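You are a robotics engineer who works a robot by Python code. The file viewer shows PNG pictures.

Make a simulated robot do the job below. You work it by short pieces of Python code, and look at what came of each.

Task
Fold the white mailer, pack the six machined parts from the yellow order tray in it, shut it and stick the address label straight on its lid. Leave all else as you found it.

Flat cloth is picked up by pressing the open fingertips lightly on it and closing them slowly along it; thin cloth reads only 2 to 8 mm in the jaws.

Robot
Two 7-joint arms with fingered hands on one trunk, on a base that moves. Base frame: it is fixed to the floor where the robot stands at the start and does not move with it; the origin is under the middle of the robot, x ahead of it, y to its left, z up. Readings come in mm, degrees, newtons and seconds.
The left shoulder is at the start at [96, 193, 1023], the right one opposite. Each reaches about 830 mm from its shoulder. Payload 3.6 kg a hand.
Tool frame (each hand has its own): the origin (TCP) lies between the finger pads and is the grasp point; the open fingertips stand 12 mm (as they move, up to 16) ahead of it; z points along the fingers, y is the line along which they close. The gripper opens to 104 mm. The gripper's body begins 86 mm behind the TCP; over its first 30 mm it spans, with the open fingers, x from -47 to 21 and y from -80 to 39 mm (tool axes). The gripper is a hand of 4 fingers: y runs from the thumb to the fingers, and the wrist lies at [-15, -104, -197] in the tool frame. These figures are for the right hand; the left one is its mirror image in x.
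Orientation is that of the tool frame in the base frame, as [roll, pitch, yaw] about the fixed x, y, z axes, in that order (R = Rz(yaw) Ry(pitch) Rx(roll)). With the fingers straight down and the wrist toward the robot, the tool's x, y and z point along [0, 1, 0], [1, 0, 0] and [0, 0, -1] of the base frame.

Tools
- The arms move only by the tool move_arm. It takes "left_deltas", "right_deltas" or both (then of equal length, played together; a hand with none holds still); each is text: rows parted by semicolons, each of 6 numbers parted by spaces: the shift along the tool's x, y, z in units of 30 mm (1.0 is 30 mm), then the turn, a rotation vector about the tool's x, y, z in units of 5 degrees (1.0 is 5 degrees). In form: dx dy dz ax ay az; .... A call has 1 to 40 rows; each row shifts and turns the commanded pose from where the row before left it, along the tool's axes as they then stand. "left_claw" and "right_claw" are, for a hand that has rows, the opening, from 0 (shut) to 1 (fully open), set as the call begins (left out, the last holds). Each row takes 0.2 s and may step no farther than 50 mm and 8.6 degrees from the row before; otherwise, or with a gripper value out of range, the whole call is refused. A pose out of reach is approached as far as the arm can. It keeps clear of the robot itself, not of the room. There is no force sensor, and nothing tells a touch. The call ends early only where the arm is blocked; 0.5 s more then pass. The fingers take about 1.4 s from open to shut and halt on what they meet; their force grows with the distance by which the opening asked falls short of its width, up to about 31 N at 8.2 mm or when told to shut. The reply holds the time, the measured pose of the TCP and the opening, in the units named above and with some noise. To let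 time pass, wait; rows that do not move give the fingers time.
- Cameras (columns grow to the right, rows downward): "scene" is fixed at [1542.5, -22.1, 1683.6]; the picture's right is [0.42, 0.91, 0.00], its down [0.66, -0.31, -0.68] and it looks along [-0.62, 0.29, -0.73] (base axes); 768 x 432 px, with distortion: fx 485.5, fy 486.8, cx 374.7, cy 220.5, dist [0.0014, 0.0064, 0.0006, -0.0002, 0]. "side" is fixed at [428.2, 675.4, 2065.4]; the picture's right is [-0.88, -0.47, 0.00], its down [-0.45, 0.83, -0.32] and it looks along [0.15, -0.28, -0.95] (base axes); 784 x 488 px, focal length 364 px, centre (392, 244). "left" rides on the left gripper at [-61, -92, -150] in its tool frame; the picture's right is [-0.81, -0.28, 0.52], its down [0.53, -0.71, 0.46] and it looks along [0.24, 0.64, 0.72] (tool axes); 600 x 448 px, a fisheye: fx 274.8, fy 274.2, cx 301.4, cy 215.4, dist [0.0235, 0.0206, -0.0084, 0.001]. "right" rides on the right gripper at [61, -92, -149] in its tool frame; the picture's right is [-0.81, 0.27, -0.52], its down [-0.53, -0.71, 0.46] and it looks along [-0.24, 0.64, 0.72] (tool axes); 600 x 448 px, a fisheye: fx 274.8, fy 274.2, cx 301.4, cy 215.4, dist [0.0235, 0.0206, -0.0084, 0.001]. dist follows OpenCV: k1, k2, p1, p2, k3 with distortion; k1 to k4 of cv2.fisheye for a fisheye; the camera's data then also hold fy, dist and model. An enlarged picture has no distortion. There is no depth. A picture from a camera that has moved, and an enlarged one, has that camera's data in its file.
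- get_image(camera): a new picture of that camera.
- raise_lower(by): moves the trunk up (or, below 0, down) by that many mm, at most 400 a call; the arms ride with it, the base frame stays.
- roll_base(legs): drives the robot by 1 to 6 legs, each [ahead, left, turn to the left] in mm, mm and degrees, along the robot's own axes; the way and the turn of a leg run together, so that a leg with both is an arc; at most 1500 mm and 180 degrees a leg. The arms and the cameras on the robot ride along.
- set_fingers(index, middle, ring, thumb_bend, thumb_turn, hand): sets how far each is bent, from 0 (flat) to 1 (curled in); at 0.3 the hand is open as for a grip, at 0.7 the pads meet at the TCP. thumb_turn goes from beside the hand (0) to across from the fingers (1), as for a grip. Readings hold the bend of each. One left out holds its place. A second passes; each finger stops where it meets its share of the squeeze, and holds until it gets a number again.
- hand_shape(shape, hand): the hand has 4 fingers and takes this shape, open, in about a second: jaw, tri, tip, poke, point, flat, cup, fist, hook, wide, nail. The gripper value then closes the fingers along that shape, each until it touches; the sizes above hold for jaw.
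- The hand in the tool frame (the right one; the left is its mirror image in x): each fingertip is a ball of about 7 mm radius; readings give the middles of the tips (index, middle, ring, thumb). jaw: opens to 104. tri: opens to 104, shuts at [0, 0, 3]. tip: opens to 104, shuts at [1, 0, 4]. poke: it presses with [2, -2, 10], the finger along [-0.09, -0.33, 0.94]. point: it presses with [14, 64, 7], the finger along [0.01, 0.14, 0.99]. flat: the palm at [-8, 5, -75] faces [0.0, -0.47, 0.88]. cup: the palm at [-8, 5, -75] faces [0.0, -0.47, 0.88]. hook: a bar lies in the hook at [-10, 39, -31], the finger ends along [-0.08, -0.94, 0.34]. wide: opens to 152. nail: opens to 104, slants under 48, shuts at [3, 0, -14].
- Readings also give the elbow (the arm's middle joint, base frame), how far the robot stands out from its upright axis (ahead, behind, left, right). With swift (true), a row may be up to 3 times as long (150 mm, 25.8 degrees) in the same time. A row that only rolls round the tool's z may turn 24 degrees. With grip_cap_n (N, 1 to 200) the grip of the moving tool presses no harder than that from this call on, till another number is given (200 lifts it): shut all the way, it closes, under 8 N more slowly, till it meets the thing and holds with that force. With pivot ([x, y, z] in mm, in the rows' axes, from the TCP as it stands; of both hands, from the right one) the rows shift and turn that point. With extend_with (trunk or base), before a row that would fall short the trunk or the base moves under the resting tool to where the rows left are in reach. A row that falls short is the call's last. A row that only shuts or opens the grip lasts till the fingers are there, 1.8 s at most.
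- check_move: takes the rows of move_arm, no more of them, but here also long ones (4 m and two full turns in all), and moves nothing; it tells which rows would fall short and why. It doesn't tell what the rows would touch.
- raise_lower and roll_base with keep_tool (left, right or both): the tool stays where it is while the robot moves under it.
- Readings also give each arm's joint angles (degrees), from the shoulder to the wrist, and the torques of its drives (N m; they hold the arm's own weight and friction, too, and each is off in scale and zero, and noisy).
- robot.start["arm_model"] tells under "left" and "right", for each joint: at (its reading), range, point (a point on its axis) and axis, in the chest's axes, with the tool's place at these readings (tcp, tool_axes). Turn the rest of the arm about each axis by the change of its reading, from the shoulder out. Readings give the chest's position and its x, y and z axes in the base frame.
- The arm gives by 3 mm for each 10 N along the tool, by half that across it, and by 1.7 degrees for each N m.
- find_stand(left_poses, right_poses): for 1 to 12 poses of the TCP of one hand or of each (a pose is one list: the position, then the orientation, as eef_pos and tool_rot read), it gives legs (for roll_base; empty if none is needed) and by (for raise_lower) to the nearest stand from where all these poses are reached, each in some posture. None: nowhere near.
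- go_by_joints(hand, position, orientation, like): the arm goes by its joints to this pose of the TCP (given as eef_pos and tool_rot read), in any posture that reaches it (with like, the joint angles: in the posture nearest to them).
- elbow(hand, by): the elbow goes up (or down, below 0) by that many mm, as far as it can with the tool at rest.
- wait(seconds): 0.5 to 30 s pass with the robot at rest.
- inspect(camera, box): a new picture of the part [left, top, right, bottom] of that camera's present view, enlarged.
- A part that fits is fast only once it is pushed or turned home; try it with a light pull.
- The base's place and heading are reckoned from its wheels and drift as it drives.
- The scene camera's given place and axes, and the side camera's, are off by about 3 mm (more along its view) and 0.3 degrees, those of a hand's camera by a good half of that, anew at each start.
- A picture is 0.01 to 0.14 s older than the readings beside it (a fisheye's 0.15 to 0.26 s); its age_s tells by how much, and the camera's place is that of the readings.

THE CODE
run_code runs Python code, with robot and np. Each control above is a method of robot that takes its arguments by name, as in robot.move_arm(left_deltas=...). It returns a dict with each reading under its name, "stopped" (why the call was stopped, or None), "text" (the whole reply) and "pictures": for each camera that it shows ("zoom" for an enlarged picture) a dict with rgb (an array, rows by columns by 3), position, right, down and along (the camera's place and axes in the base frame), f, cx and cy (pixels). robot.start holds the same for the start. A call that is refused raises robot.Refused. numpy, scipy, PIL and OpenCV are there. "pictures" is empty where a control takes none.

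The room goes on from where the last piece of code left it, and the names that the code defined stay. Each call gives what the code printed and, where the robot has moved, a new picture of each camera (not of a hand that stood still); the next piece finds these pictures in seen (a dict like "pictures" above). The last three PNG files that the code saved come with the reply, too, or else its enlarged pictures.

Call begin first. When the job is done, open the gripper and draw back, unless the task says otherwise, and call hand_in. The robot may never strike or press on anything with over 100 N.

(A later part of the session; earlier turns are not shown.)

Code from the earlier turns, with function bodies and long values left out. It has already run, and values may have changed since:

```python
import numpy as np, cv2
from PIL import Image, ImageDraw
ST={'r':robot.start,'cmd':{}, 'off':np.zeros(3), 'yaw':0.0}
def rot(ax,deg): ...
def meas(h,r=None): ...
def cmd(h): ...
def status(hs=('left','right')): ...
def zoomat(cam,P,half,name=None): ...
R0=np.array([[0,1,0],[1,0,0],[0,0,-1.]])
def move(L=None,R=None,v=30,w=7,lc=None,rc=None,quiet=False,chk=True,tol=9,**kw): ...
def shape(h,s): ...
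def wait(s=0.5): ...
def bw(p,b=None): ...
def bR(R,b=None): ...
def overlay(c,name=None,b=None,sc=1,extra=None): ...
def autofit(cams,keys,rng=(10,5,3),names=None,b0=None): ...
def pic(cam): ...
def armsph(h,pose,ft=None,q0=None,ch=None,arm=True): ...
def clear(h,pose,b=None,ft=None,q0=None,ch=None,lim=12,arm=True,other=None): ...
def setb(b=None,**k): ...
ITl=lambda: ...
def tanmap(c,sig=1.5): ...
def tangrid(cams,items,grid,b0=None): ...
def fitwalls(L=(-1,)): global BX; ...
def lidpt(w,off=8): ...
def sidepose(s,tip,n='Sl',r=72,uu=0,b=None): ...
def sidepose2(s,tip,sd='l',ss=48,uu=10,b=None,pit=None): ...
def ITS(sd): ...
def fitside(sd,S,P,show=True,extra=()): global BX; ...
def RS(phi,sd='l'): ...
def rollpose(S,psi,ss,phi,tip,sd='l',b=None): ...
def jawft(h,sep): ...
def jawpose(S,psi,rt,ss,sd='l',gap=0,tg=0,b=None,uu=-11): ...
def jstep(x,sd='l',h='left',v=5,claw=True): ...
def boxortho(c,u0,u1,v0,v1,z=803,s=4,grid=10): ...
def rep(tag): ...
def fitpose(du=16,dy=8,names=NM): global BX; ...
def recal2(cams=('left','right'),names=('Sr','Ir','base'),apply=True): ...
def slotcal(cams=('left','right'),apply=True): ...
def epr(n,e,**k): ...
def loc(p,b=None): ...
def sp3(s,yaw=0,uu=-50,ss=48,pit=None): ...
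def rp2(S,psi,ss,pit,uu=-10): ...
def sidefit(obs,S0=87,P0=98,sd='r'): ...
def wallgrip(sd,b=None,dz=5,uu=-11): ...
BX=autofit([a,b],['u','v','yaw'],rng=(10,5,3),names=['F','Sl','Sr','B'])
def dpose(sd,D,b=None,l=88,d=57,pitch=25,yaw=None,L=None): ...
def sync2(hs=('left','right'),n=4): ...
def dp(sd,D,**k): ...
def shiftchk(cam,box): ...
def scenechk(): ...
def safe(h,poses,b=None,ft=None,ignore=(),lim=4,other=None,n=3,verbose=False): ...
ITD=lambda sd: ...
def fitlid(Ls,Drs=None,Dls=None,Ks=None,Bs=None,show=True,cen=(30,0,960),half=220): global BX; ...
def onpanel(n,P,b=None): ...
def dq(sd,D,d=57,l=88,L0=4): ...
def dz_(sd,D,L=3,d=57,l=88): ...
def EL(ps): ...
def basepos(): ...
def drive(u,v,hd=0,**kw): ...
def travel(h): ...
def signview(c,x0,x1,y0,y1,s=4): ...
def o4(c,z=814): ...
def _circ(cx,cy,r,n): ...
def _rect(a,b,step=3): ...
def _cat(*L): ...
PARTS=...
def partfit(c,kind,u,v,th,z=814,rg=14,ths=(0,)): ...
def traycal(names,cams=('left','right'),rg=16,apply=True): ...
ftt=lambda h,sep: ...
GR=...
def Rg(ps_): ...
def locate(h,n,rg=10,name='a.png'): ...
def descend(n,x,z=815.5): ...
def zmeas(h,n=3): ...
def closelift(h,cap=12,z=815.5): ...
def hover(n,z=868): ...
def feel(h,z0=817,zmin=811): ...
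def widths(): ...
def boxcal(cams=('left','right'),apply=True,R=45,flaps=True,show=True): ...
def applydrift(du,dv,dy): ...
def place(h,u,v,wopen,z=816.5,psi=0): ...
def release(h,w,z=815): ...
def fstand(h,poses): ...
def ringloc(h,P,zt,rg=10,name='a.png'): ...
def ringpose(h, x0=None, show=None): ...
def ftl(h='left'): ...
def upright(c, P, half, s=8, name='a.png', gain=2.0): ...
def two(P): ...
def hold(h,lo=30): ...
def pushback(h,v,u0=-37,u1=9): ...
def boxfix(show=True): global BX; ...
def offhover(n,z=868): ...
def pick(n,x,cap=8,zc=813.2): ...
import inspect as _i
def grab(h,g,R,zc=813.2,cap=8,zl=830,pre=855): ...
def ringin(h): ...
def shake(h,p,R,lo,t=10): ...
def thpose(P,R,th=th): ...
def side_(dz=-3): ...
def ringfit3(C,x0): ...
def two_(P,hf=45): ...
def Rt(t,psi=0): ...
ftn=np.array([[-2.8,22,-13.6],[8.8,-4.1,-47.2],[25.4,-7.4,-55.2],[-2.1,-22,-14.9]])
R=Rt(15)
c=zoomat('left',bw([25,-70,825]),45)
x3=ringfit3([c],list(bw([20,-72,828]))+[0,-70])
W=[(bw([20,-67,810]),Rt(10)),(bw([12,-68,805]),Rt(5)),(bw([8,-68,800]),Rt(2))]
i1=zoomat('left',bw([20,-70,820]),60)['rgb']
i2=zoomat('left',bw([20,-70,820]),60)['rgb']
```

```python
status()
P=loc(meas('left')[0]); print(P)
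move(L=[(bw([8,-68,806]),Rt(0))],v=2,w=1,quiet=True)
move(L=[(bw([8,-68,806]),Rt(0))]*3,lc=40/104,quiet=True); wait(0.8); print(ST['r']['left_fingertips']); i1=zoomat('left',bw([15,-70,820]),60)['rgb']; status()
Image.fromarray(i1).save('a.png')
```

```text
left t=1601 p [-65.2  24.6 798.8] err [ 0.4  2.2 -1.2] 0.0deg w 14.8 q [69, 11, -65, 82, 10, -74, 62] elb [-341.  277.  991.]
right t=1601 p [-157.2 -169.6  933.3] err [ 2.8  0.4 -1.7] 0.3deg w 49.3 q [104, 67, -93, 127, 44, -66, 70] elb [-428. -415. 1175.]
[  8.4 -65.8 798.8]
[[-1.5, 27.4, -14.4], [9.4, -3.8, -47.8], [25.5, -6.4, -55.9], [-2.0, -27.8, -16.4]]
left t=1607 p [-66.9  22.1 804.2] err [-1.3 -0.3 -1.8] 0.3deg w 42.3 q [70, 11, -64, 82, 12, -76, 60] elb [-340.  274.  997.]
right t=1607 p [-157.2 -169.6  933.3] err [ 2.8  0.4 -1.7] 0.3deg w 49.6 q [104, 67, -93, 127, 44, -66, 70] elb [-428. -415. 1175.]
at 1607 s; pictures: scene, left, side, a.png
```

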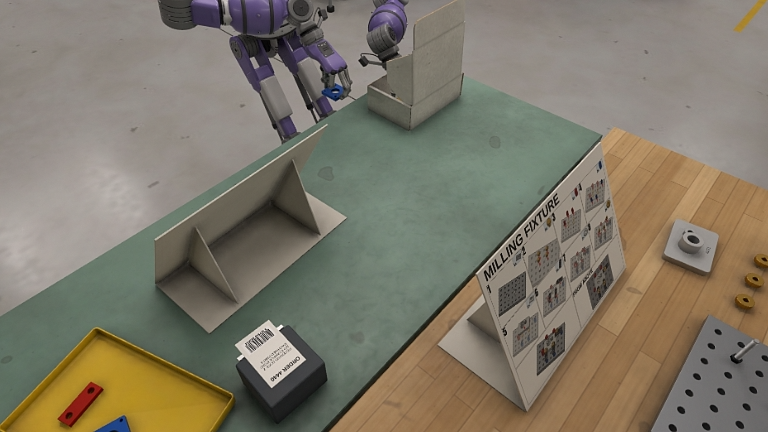

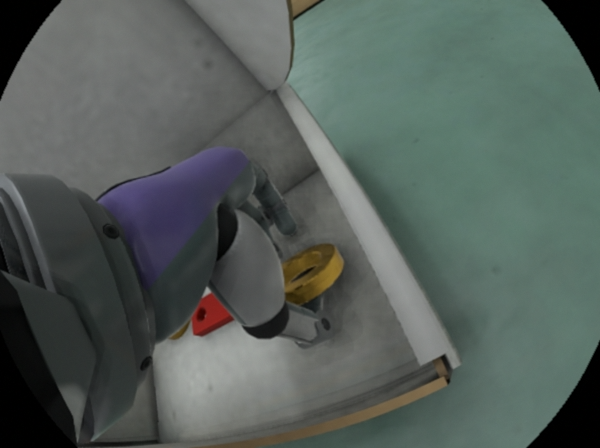

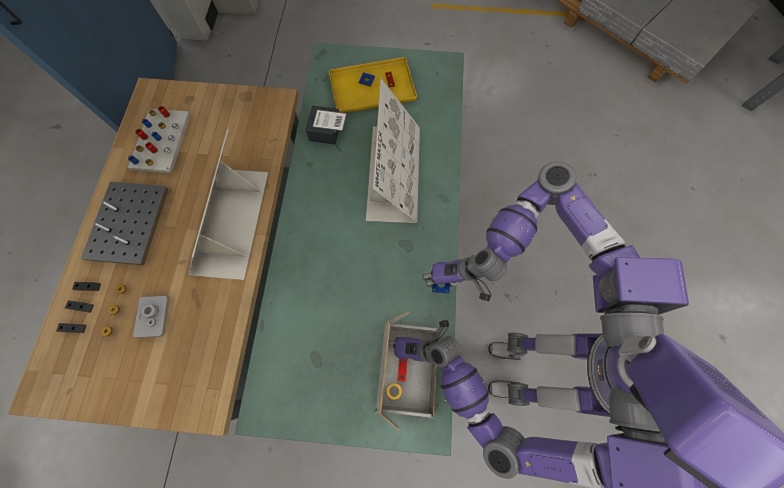

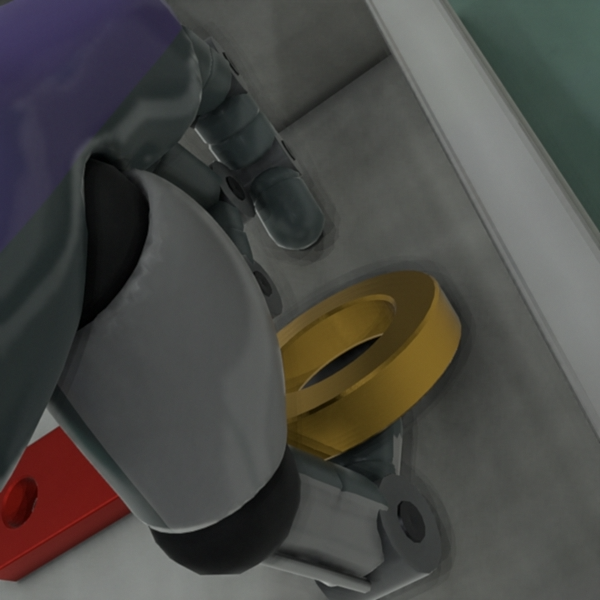

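```python
W=[(bw([-6,-64,806]),Rt(-3)),(bw([-10,-55,808]),Rt(-4))]
for w_ in W: print(clear('left',w_,lim=14,other=armsph('right',meas('right')))[0])
safe('left',W,lim=3,other=armsph('right',meas('right')))
move(L=W[:1],v=3,w=1); i1=zoomat('left',bw([5,-70,820]),65)['rgb']
move(L=W[1:],v=3,w=1); i2=zoomat('left',bw([5,-70,820]),65)['rgb']
Image.fromarray(np.hstack([i1,i2])).save('a.png')
```

```text
{'index-base': 13, 'indextip-base': 9, 'thumbtip-base': 14, 'indextip-table': 11}
{'index-base': 14, 'indextip-base': 10, 'indextip-table': 12}
left t=1608 p [-79.9  27.1 805.6] err [-0.4  0.5 -0.4] 0.3deg w 42.7 q [70, 12, -63, 84, 15, -78, 59] elb [-342.  277.  994.]
left t=1610 p [-83.7  36.4 806.7] err [-0.3  0.8 -1.3] 0.3deg w 37.4 q [69, 13, -62, 86, 16, -79, 58] elb [-344.  290.  995.]
at 1610 s; pictures: scene, left, side, a.png
```

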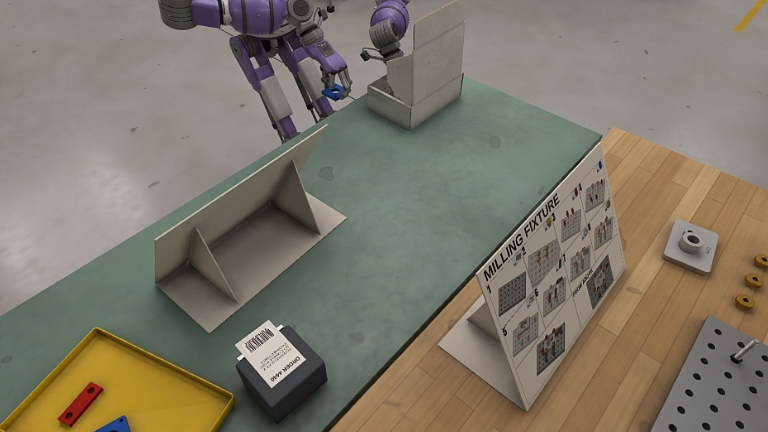

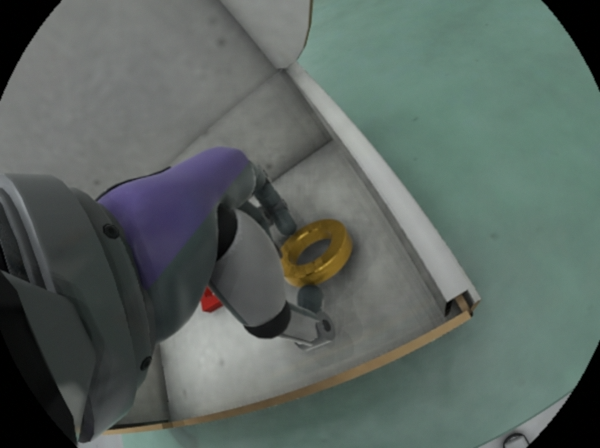

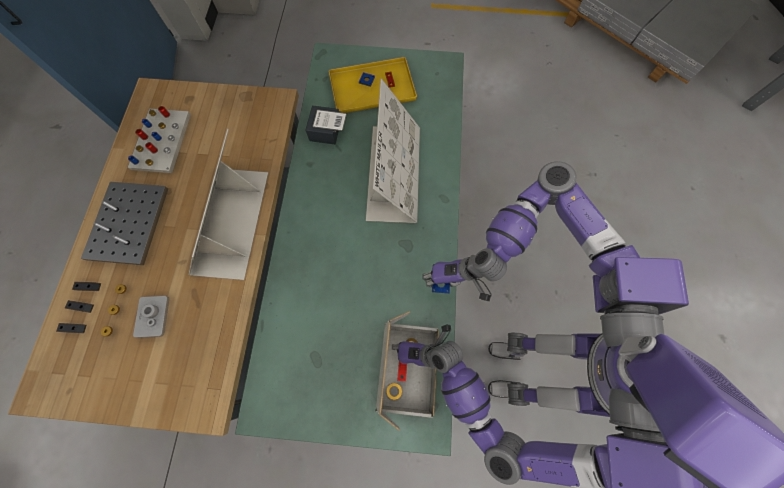

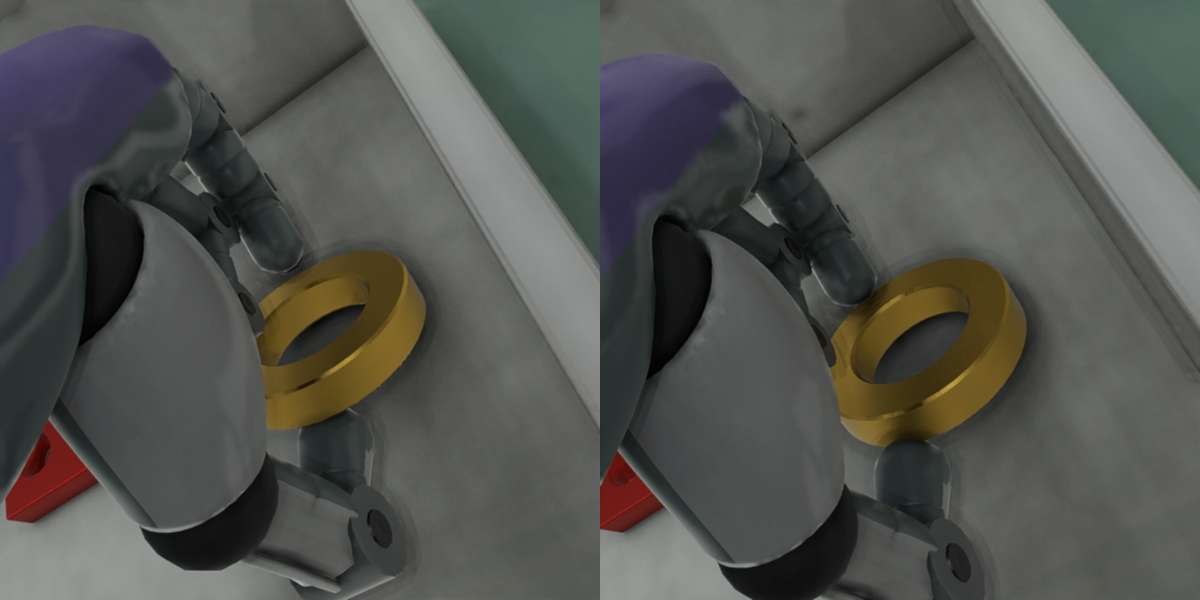

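```python
W=[(bw([-18,-50,808]),Rt(-6))]
print(clear('left',W[0],lim=14,other=armsph('right',meas('right')))[0]); safe('left',W,lim=3)
move(L=W,v=3,w=1); wait(0.5); i1=zoomat('left',bw([5,-70,820]),65)['rgb']
W=[(bw([-18,-48,825]),Rt(-6)),(bw([-12,-40,870]),Rt(0))]; safe('left',W,lim=3)
move(L=W,v=6,w=2); wait(0.5); i2=zoomat('left',bw([5,-70,820]),65)['rgb']
Image.fromarray(np.hstack([i1,i2])).save('b.png'); xr=ringloc('left',bw([0,-70,813]),813,rg=20); print(loc(np.r_[xr,813]))
```

```text
{'index-base': 12, 'indextip-base': 12, 'thumb-F': 12, 'indextip-table': 14}
left t=1611 p [-91.7  41.  807.2] err [-0.4  0.2 -0.8] 0.1deg w 39.8 q [69, 14, -62, 87, 19, -81, 58] elb [-347.  294.  993.]
left t=1614 p [-85.4  50.3 868.8] err [-0.2 -0.4 -1.2] 0.3deg w 39.8 q [72, 17, -60, 97, 18, -87, 59] elb [-335.  314. 1008.]
ring at [-85.1   6. ] d [-11.5 -14.5] score 2.8
[-11.3 -84.7 813. ]
at 1614 s; pictures: scene, left, side, b.png, a.png
```

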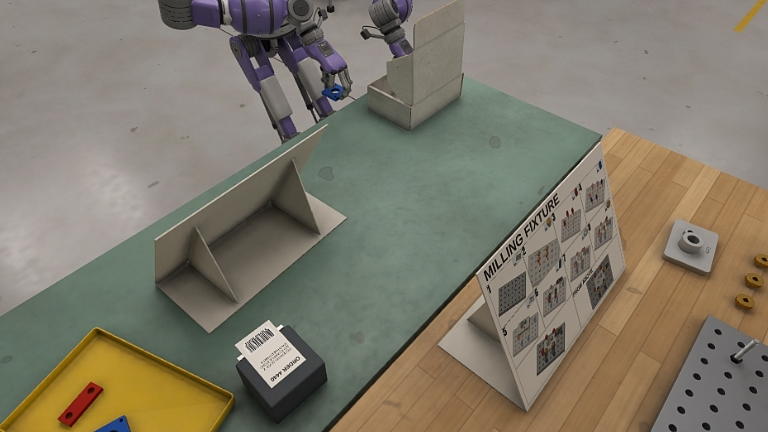

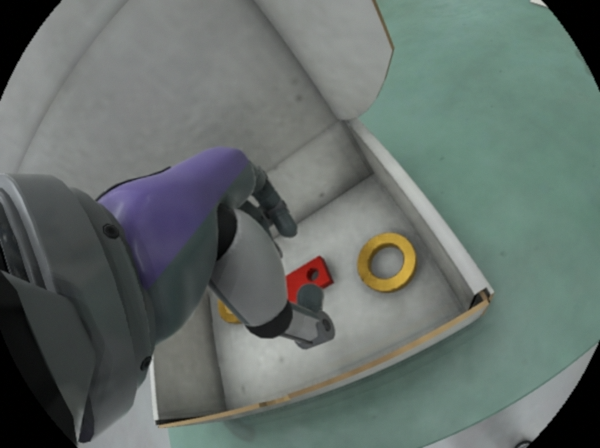

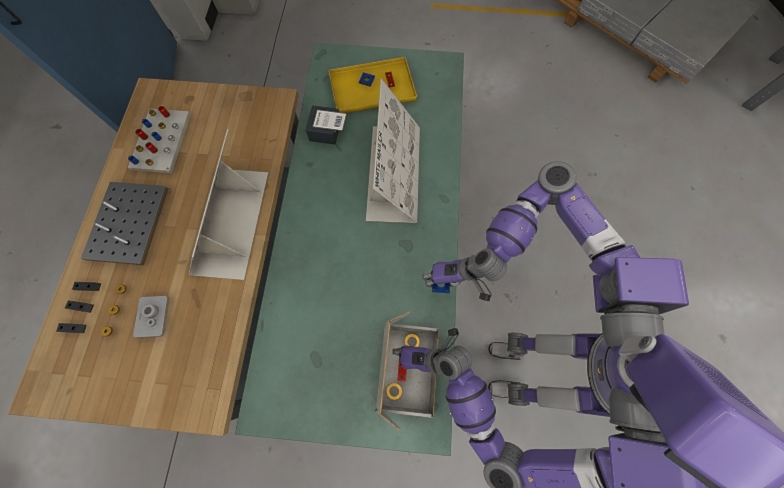

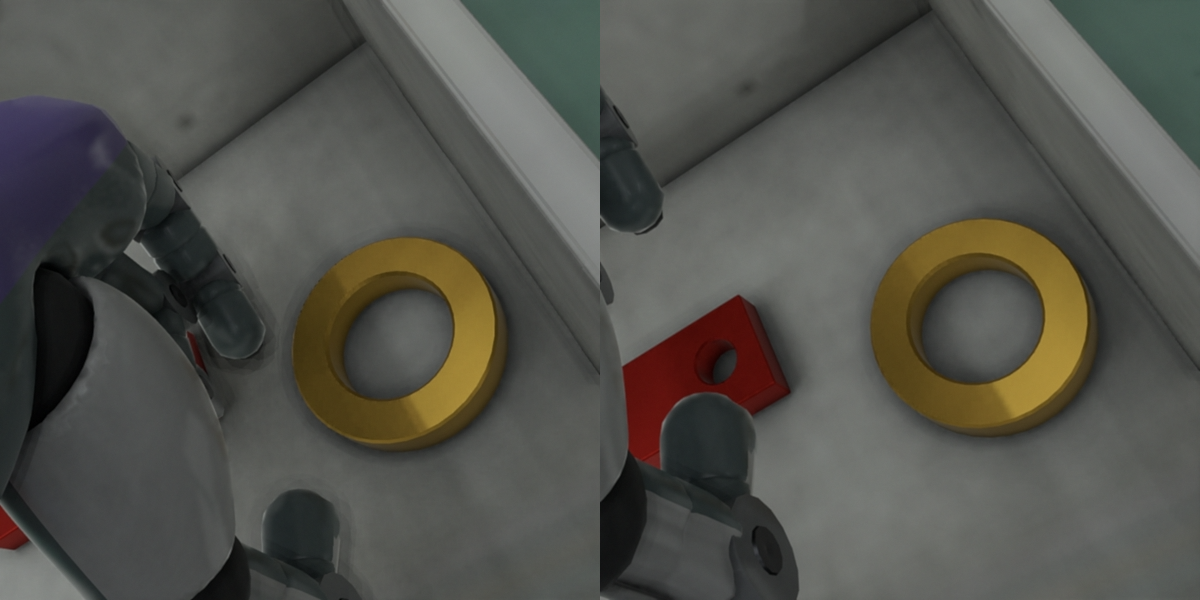

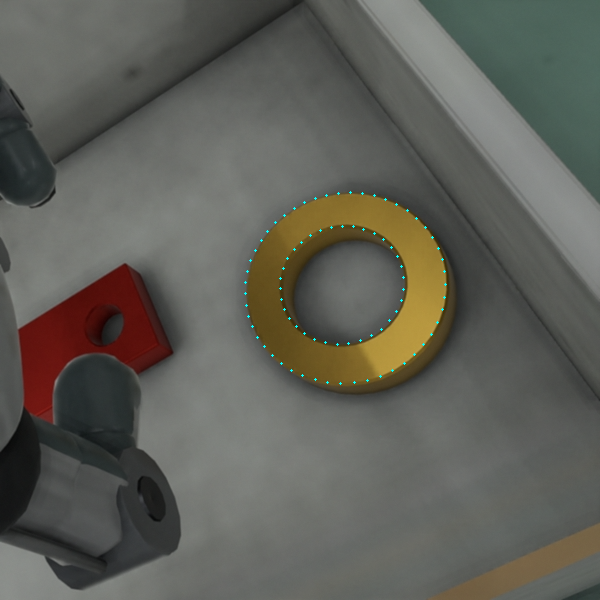

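```python
move(L=[(bw([-12,-40,915]),Rt(0))],v=12,quiet=True); shape('left','poke'); print(ST['r']['left_fingertips'])
it=np.array(ST['r']['left_fingertips'][0])
def ipose(P,R,it=it): return (bw(P)-R@it,R)
for t,P in ((0,[-11,-85,860]),(0,[-11,-85,811.5]),(5,[20,-75,811.5]),(12,[40,-66,811.5]),(12,[52,-62,811.5]),(18,[52,-62,811.5])):
    print(t,P,clear('left',ipose(P,Rt(t)),lim=14,other=armsph('right',meas('right')))[0])
```

```text
[[-1.8, 4.8, 4.0], [9.0, -3.5, -44.8], [25.4, -6.5, -48.7], [-10.8, 0.8, -38.0]]
0 [-11, -85, 860] {}
0 [-11, -85, 811.5] {'indextip-base': 2, 'indextip-table': 4}
5 [20, -75, 811.5] {'indextip-base': 2, 'indextip-table': 4}
12 [40, -66, 811.5] {'indextip-base': 2, 'indextip-table': 4}
12 [52, -62, 811.5] {'indextip-base': 2, 'index-B': 13, 'middle-B': 2, 'ring-B': 6, 'palm-L': 8, 'index-L': 10, 'middle-L': 3, 'ring-L': 8, 'indextip-table': 4}
18 [52, -62, 811.5] {'indextip-base': 2, 'middle-B': 7, 'ring-B': 11, 'middle-L': 10, 'indextip-table': 4}
at 1617 s; pictures: scene, left, side
```

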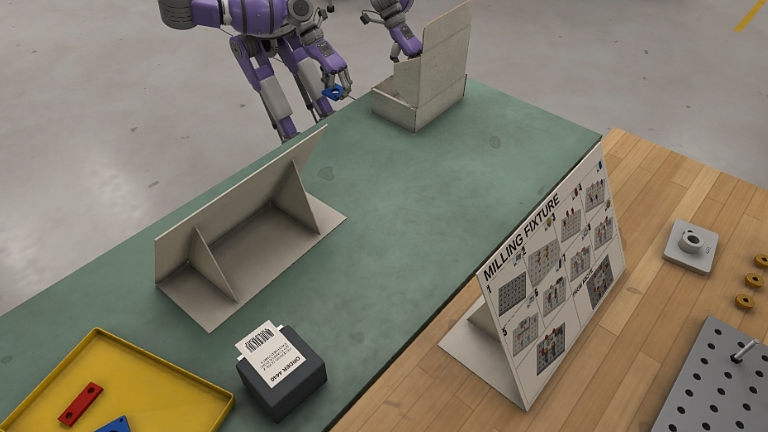

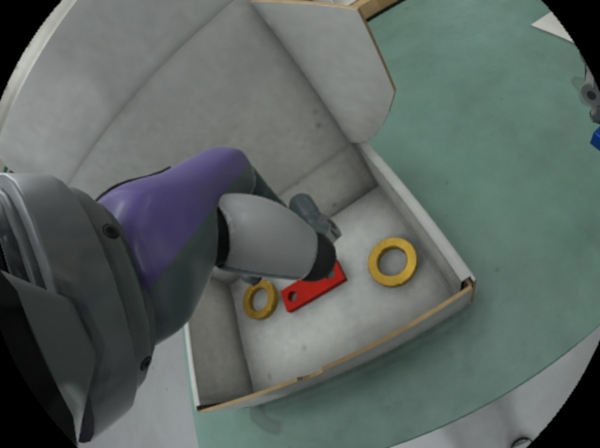

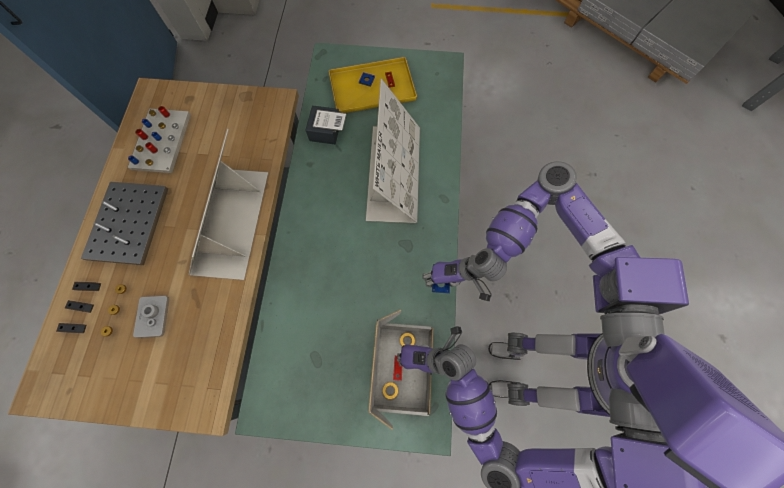

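```python
BX=setb(u=BX['u']+13); boxfix(show=False)
a=zoomat('side',bw([0,0,860]),200); b=zoomat('scene',bw([0,0,900]),200)
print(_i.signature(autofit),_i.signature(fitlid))
BX=autofit([a,b],['L','Dl','Dr'],rng=(8,8,8)); print(BX); overlay(a,'a.png'); overlay(b,'b.png'); overlay(pic('left'),'c.png',sc=1.4)
```

```text
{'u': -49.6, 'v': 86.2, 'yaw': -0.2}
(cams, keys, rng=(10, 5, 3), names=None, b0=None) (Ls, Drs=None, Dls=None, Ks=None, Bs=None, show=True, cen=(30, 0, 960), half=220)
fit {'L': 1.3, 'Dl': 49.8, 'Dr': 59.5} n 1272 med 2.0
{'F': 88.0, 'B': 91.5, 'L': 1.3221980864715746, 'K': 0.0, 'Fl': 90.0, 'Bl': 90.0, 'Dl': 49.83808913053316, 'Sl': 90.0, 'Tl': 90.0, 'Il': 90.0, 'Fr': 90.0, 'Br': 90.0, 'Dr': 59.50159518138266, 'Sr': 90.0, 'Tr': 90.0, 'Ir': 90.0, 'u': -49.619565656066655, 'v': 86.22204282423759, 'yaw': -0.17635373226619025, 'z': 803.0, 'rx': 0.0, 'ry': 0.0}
at 1617 s; pictures: a.png, b.png, c.png
```

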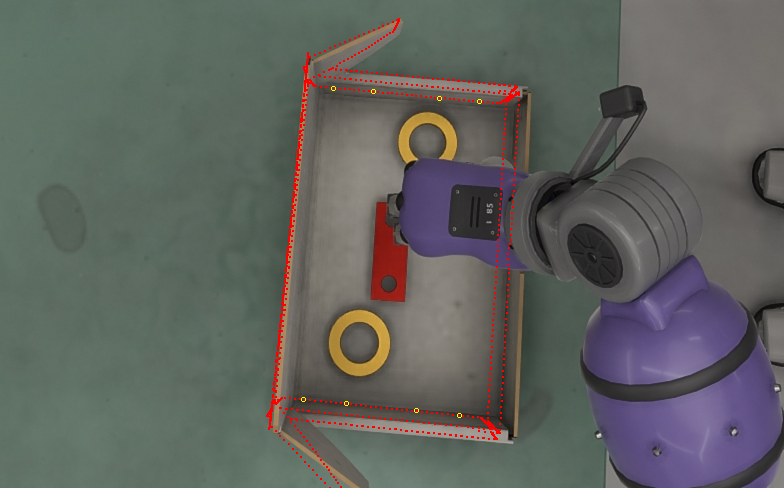

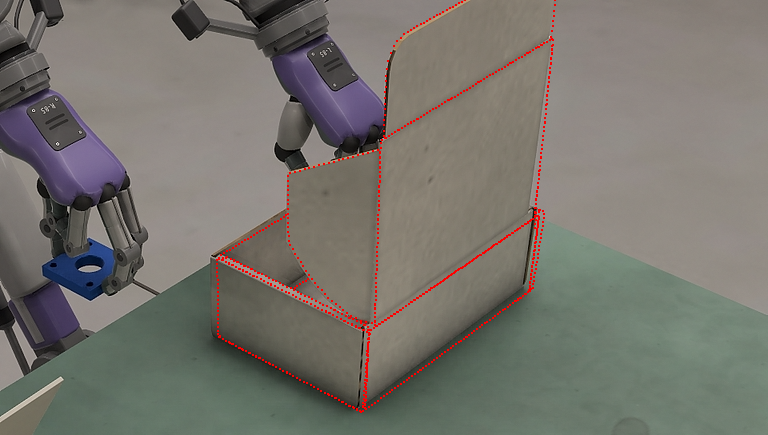

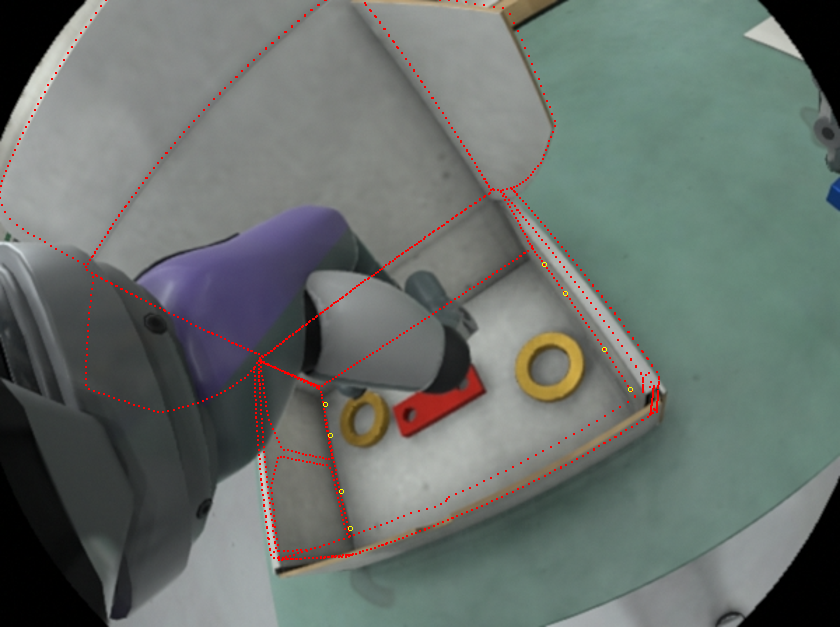

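```python
BX=setb(u=-59,v=89,yaw=-0.6,L=-3,Dl=59.5,Dr=58)
BX=autofit([a,b],['u','v','yaw','L','B','F'],rng=(8,5,3)); BX=autofit([a,b],['Dl','Dr'],rng=(5,4,3)); print({k:round(v,1) for k,v in BX.items()}); overlay(a,'a.png'); overlay(b,'b.png'); overlay(pic('left'),'c.png',sc=1.4)
```

```text
fit {'u': -57.3, 'v': 86.6, 'yaw': 0.6, 'L': 7.4, 'B': 85.5, 'F': 85.4} n 1023 med 0.3
fit {'Dl': 57.1, 'Dr': 59.6} n 1008 med 0.3
{'F': 85.4, 'B': 85.5, 'L': 7.4, 'K': 0.0, 'Fl': 90.0, 'Bl': 90.0, 'Dl': 57.1, 'Sl': 90.0, 'Tl': 90.0, 'Il': 90.0, 'Fr': 90.0, 'Br': 90.0, 'Dr': 59.6, 'Sr': 90.0, 'Tr': 90.0, 'Ir': 90.0, 'u': -57.3, 'v': 86.6, 'yaw': 0.6, 'z': 803.0, 'rx': 0.0, 'ry': 0.0}
at 1617 s; pictures: a.png, b.png, c.png
```

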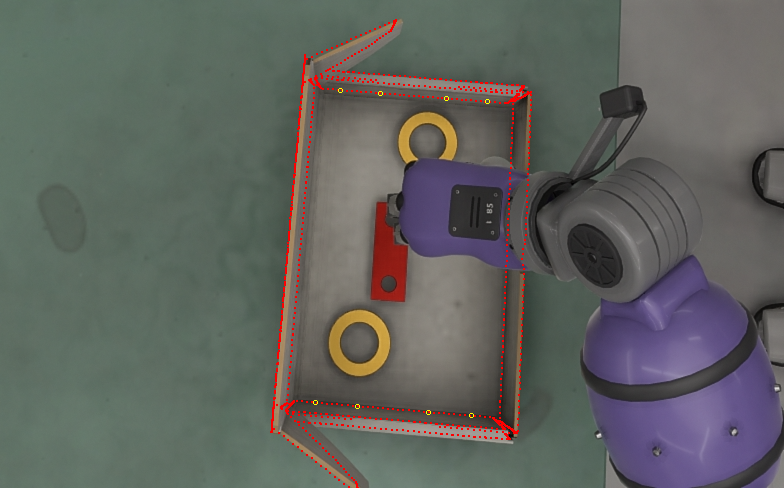

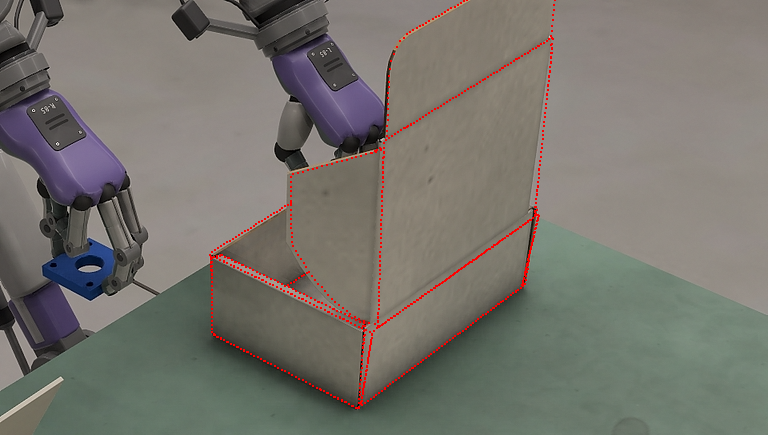

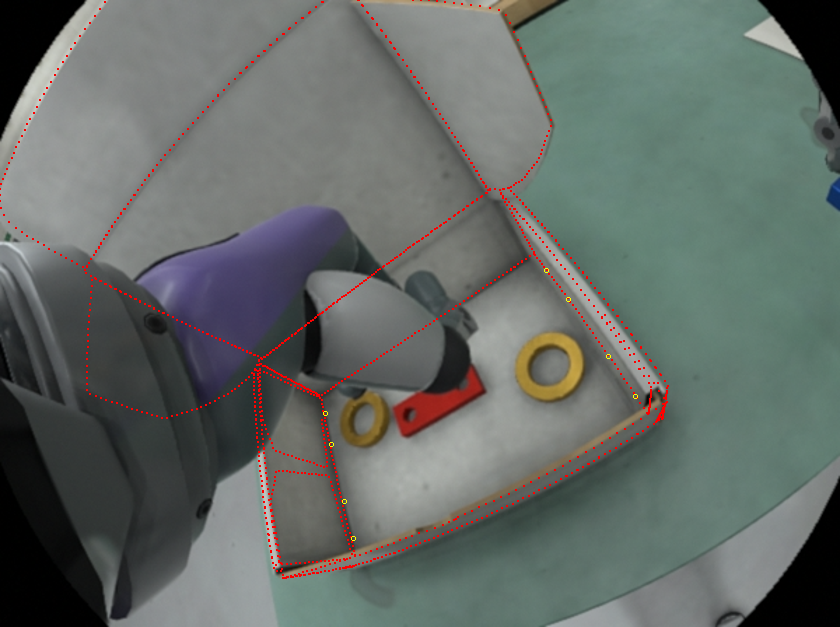

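```python
BX=setb(u=-57,v=88.5,yaw=0,B=91,L=0.5,F=88,Dl=58,Dr=59)
f=boxcal(apply=False,R=12)
BX=setb(u=f['u'],v=f['v']-2,yaw=f['yaw']); print({k:round(BX[k],1) for k in ('u','v','yaw')})
xr=ringloc('left',bw([-11,-85,813]),813,rg=14,name='c.png'); print(loc(np.r_[xr,813]))
```

```text
drift [-0.5  1.5  0.4] score 14.9
{'u': np.float64(-57.5), 'v': np.float64(88.0), 'yaw': np.float64(0.4)}
ring at [-69.4   4.4] d [-1.5  1.5] score 2.9
[-12.5 -83.5 813. ]
at 1617 s; pictures: a.png, b.png, c.png
```

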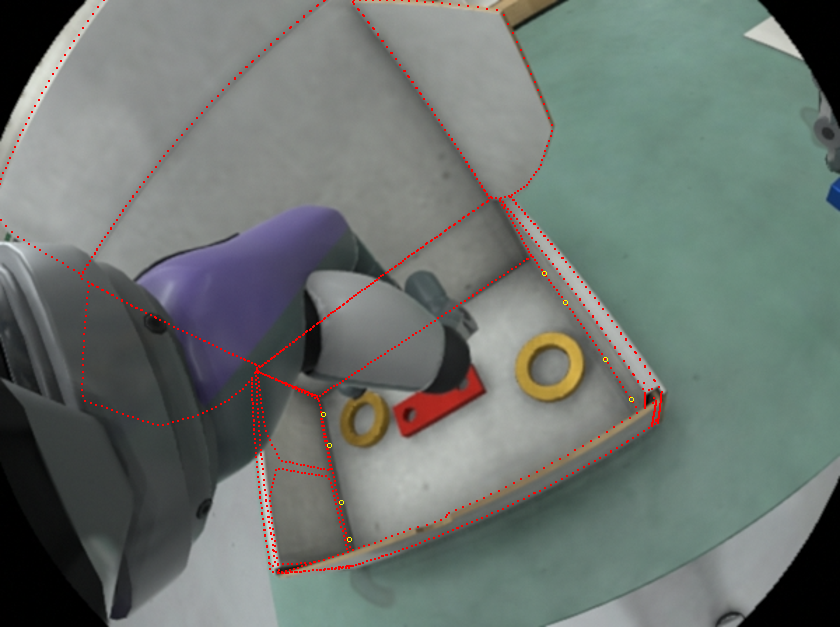

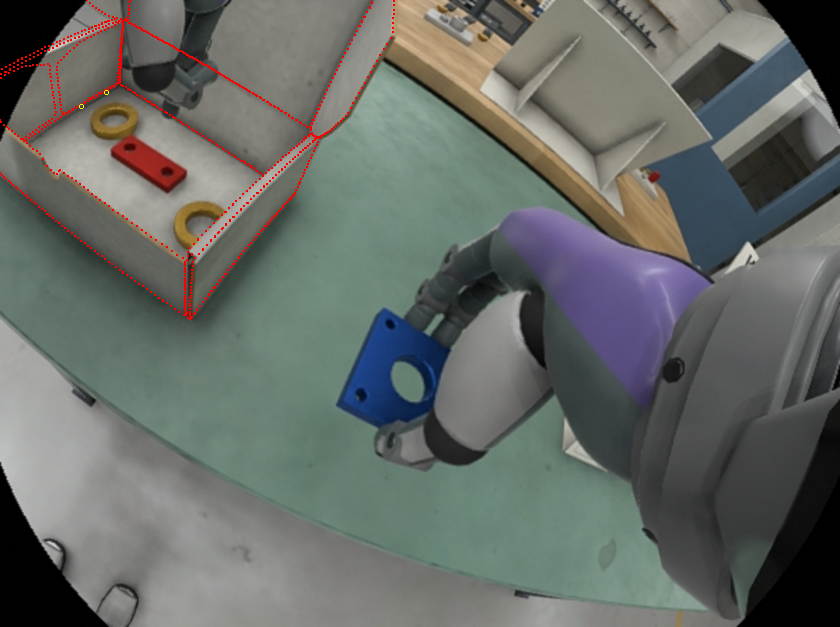

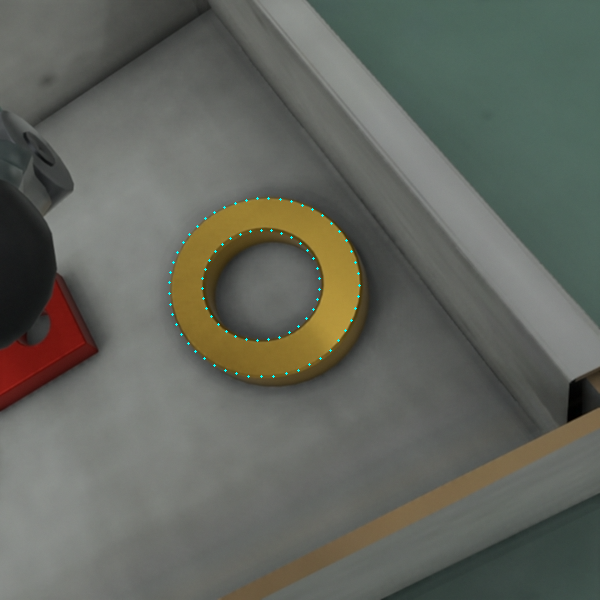

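```python
W=[ipose([-14,-75,890],Rt(0)),ipose([-12.5,-83,850],Rt(0)),ipose([-12.5,-83,825],Rt(0))]
W2=[ipose([-12.5,-83,812],Rt(0)),ipose([20,-72,812],Rt(8)),ipose([38,-67,812],Rt(14)),ipose([50,-65,812],Rt(18))]
W3=[ipose([44,-66,813],Rt(18)),ipose([42,-66,835],Rt(16)),ipose([10,-55,900],Rt(8)),ipose([-20,-40,940],Rt(0)),(bw([-85,130,945]),bR(R0))]
safe('left',W+W2+W3,lim=3,ignore=('base','table'),other=armsph('right',meas('right')))
move(L=W,v=10,quiet=True); move(L=W2[:1],v=3,quiet=True); move(L=W2[1:],v=4,w=1.5); move(L=W3[:2],v=5,w=2,quiet=True); move(L=W3[2:],v=18,w=3,quiet=True); wait(0.5)
xr=ringloc('left',bw([43,-67,813]),813,rg=14,name='c.png'); print(loc(np.r_[xr,813]))
f=boxcal(apply=False,R=12,show=False)
```

```text
left t=1625 p [-12.4  25.8 812.2] err [ 0.4  0.7 -2.1] 0.3deg w 0.0 q [69, 10, -67, 77, -6, -64, 71] elb [-343.  273.  992.]
ring at [-20.   22.8] d [-6.   1.5] score 2.4
[ 37.  -65.5 813. ]
drift [5.5 4.  1.7] score 11.0
at 1632 s; pictures: scene, left, side, c.png
```

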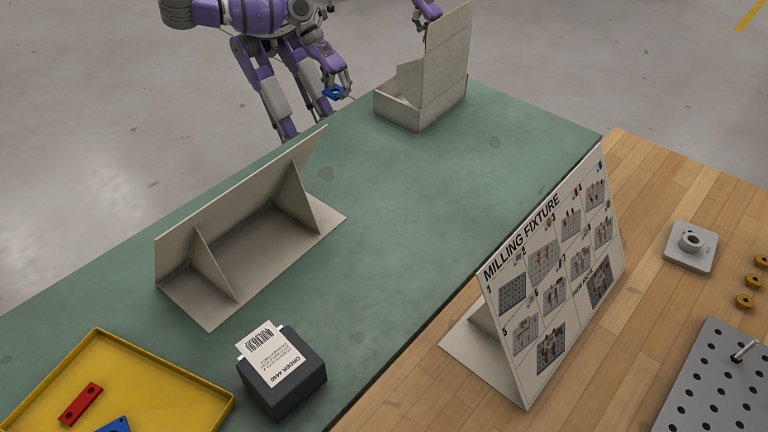

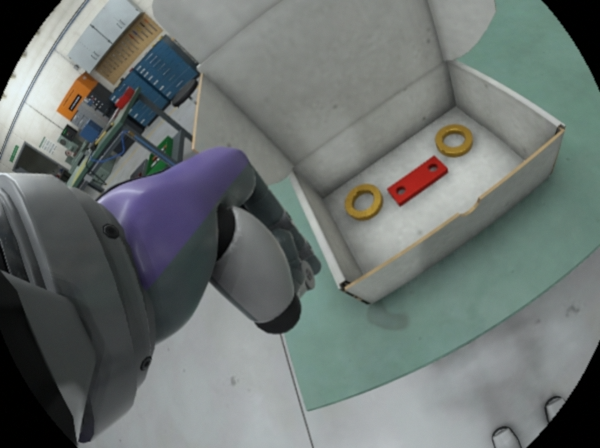

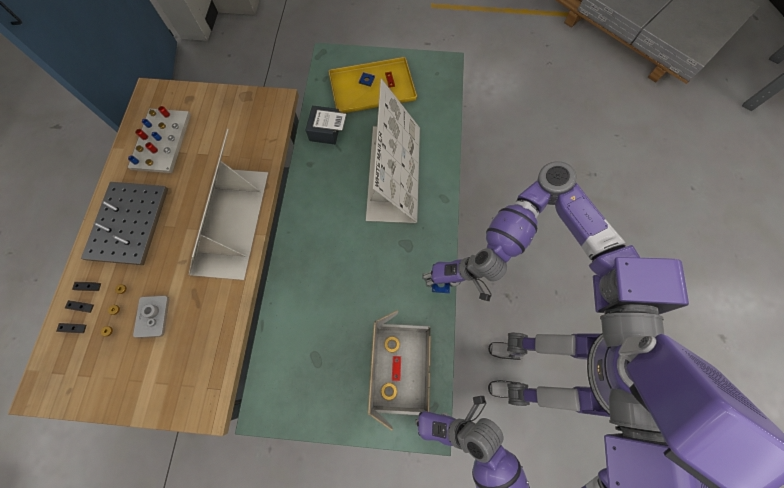

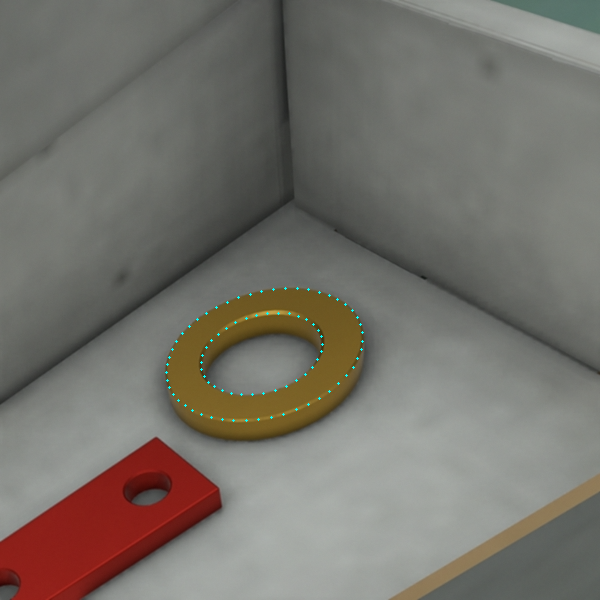

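```python
BX=setb(u=f['u'],v=f['v']-3,yaw=f['yaw']); print(loc(np.r_[xr,813]))
c=zoomat('left',bw([16,0,813]),130)
for n,k,P,th in (('barB','bar',[16,0],0),('ringA','ring',[38,68],0)):
    Q=bw(P+[813]); x,sc=partfit(c,k,Q[0],Q[1],BX['yaw']+th,z=813,rg=12); print(n,loc([x[0],x[1],813]),sc)
ft2=np.array(ST['r']['right_fingertips']); ft2[:2,1]+=5; ft2[3,1]-=5
for t in (0,-4,-8):
    for u in (-22,-28,-32):
        print(t,u,clear('right',(bw([u,-70,825]),Rt(t)),ft=ft2,lim=12,other=armsph('left',meas('left')))[0], clear('right',(bw([u,-70,880]),Rt(t)),ft=ft2,lim=12)[0])
```

```text
[ 29.5 -67.3 813. ]
barB [ 12.2   6.6 813. ] 2.5344792610639595
ringA [ 31.3  77.3 813. ] 2.394064661716532
0 -22 {'indextip-base': 11, 'middletip-base': 11, 'thumbtip-base': 12} {}
0 -28 {'indextip-base': 11, 'middletip-base': 11, 'thumbtip-base': 12, 'thumb-F': 7, 'thumbtip-F': 8} {'thumbtip-F': 11}
0 -32 {'indextip-base': 11, 'middletip-base': 11, 'thumbtip-base': 12, 'thumb-F': 3, 'thumbtip-F': 4} {'thumb-F': 11, 'thumbtip-F': 7}
-4 -22 {'indextip-base': 8, 'middletip-base': 8, 'indextip-table': 10, 'middletip-table': 10} {}
-4 -28 {'indextip-base': 8, 'middletip-base': 8, 'thumb-F': 8, 'thumbtip-F': 9, 'indextip-table': 10, 'middletip-table': 10} {'thumbtip-F': 11}
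-4 -32 {'indextip-base': 8, 'middletip-base': 8, 'thumb-F': 4, 'thumbtip-F': 5, 'indextip-table': 10, 'middletip-table': 10} {'thumbtip-F': 7}
-8 -22 {'indextip-base': 6, 'middletip-base': 6, 'indextip-table': 8, 'middletip-table': 8} {}
-8 -28 {'indextip-base': 6, 'middletip-base': 6, 'thumb-F': 10, 'thumbtip-F': 9, 'indextip-table': 8, 'middletip-table': 8} {'thumbtip-F': 11}
-8 -32 {'indextip-base': 6, 'middletip-base': 6, 'thumb-F': 6, 'thumbtip-F': 5, 'indextip-table': 8, 'middletip-table': 8} {'thumbtip-F': 7}
at 1632 s; pictures: 2701_zoom.png
```

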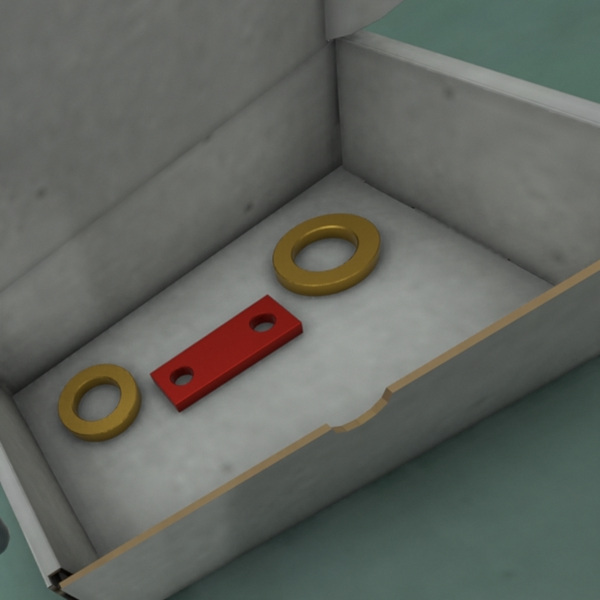

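```python
place('right',-26,-70,55,z=824.5)
p,R=cmd('right'); i1=zoomat('right',bw([-20,-70,815]),70)['rgb']
move(R=[(p,R)]*4,rc=62/104,quiet=True); wait(0.8); i2=zoomat('right',bw([-20,-70,815]),70)['rgb']; print(ftl('right'))
move(R=safe('right',[(bw([-24,-70,850]),R),(bw([-20,-70,900]),R),(bw([-25,-70,935]),R),(bw([-85,-140,940]),R)],lim=3),v=14,quiet=True)
Image.fromarray(np.hstack([i1,i2])).save('a.png'); Image.fromarray(zoomat('side',bw([0,0,830]),170)['rgb']).save('b.png')
```

```text
50.1
right t=1639 p [-73.3  16.4 825.1] err [ 2.2 -1.7  0.6] 0.1deg w 50.3 q [95, 26, -97, 93, 33, -66, 81] elb [-295. -250. 1102.]
held 50.3
[  8.   36.8   4.3  -7.2  38.2   3.6  -0.1 -39.3   3. ]
at 1645 s; pictures: scene, right, side, a.png, b.png
```

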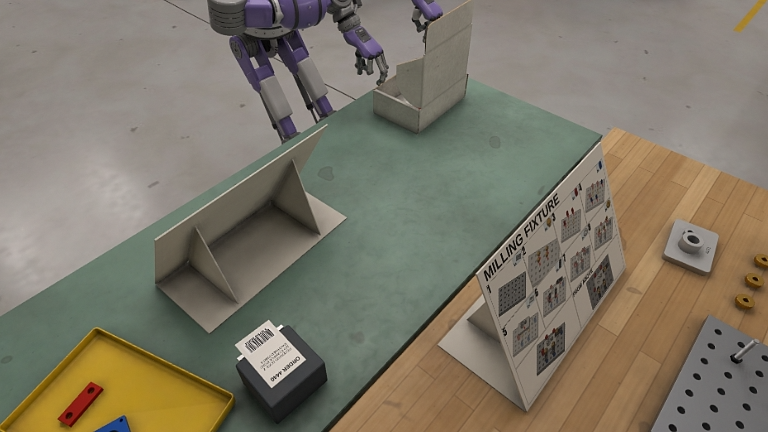

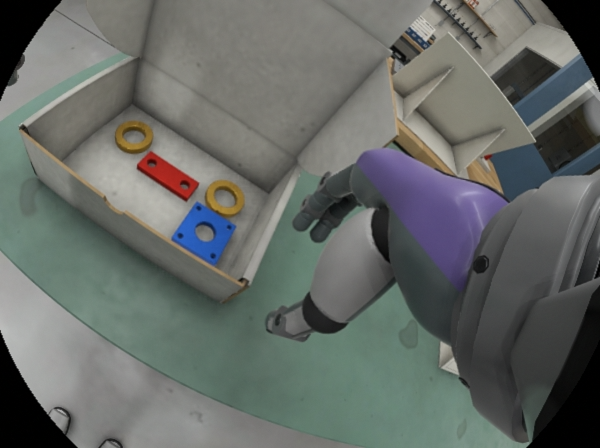

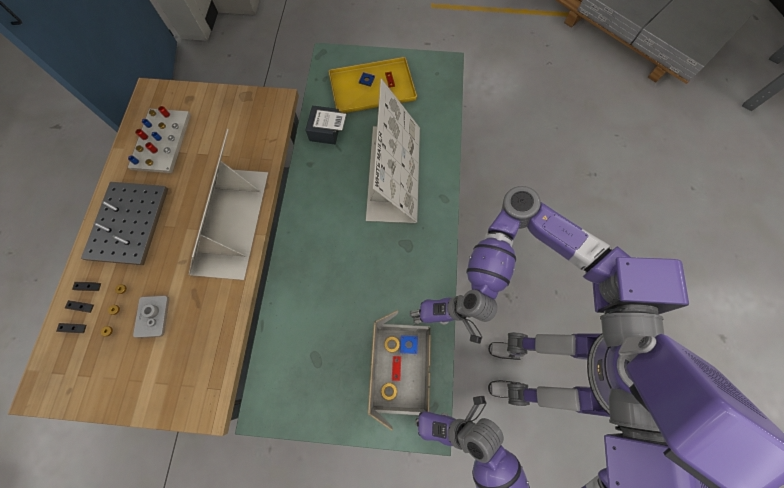

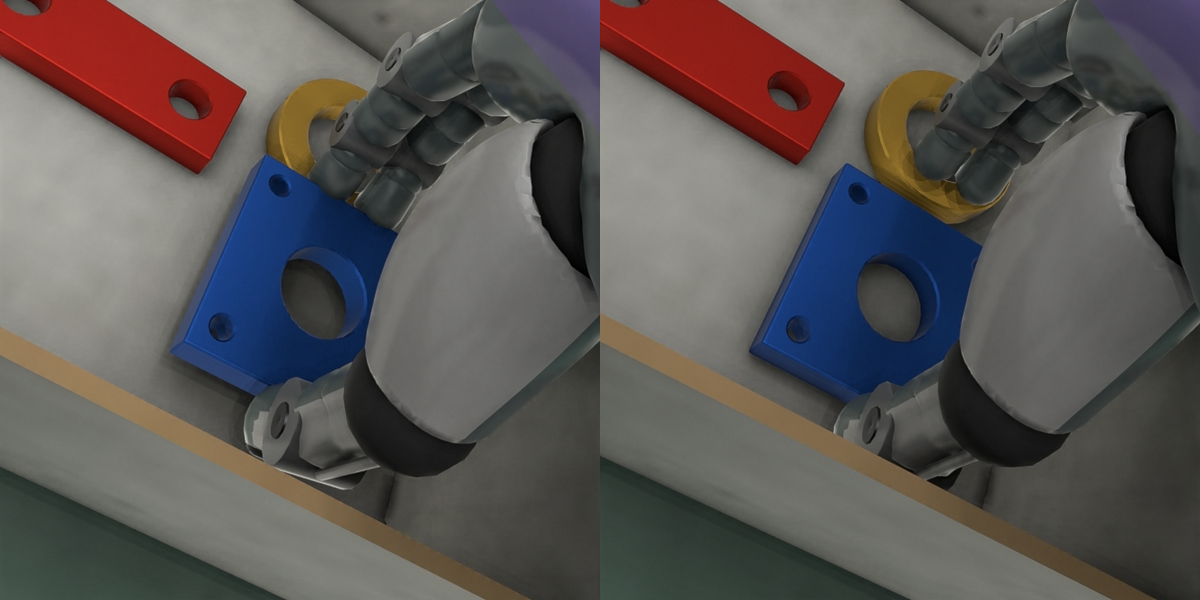

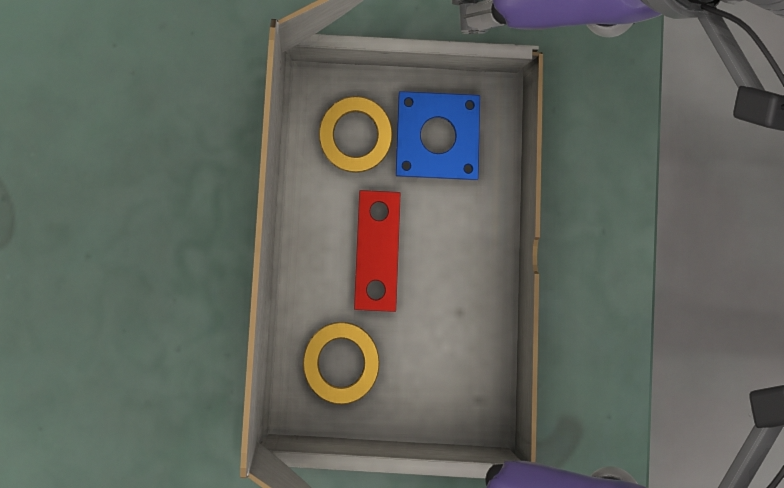

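```python
move(L=[travel('left')],R=[travel('right')],v=15,grip_cap_n=200,quiet=True)
drive(-680,-330); shape('left','tri'); move(L=[cmd('left')]*3,lc=36/104,R=[cmd('right')]*3,rc=68/104,quiet=True)
drive(-680,-1100); status()
GR['barA']=('left',15.5,23); PARTS['barA']=['bar',88.5,-1071,15.5]; GR['plateB']=('right',-14.8,55); PARTS['plateB']=['plate',186.5,-1064,-14.8]
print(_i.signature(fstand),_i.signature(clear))
```

```text
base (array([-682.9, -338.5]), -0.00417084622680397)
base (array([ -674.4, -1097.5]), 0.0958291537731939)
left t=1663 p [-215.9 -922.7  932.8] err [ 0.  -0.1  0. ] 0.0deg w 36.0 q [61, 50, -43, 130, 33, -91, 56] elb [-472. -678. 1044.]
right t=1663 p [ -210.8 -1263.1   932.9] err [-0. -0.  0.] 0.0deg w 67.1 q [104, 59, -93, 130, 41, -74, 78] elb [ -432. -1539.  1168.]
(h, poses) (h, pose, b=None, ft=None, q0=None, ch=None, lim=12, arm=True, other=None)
at 1663 s; pictures: scene, right, left, side
```

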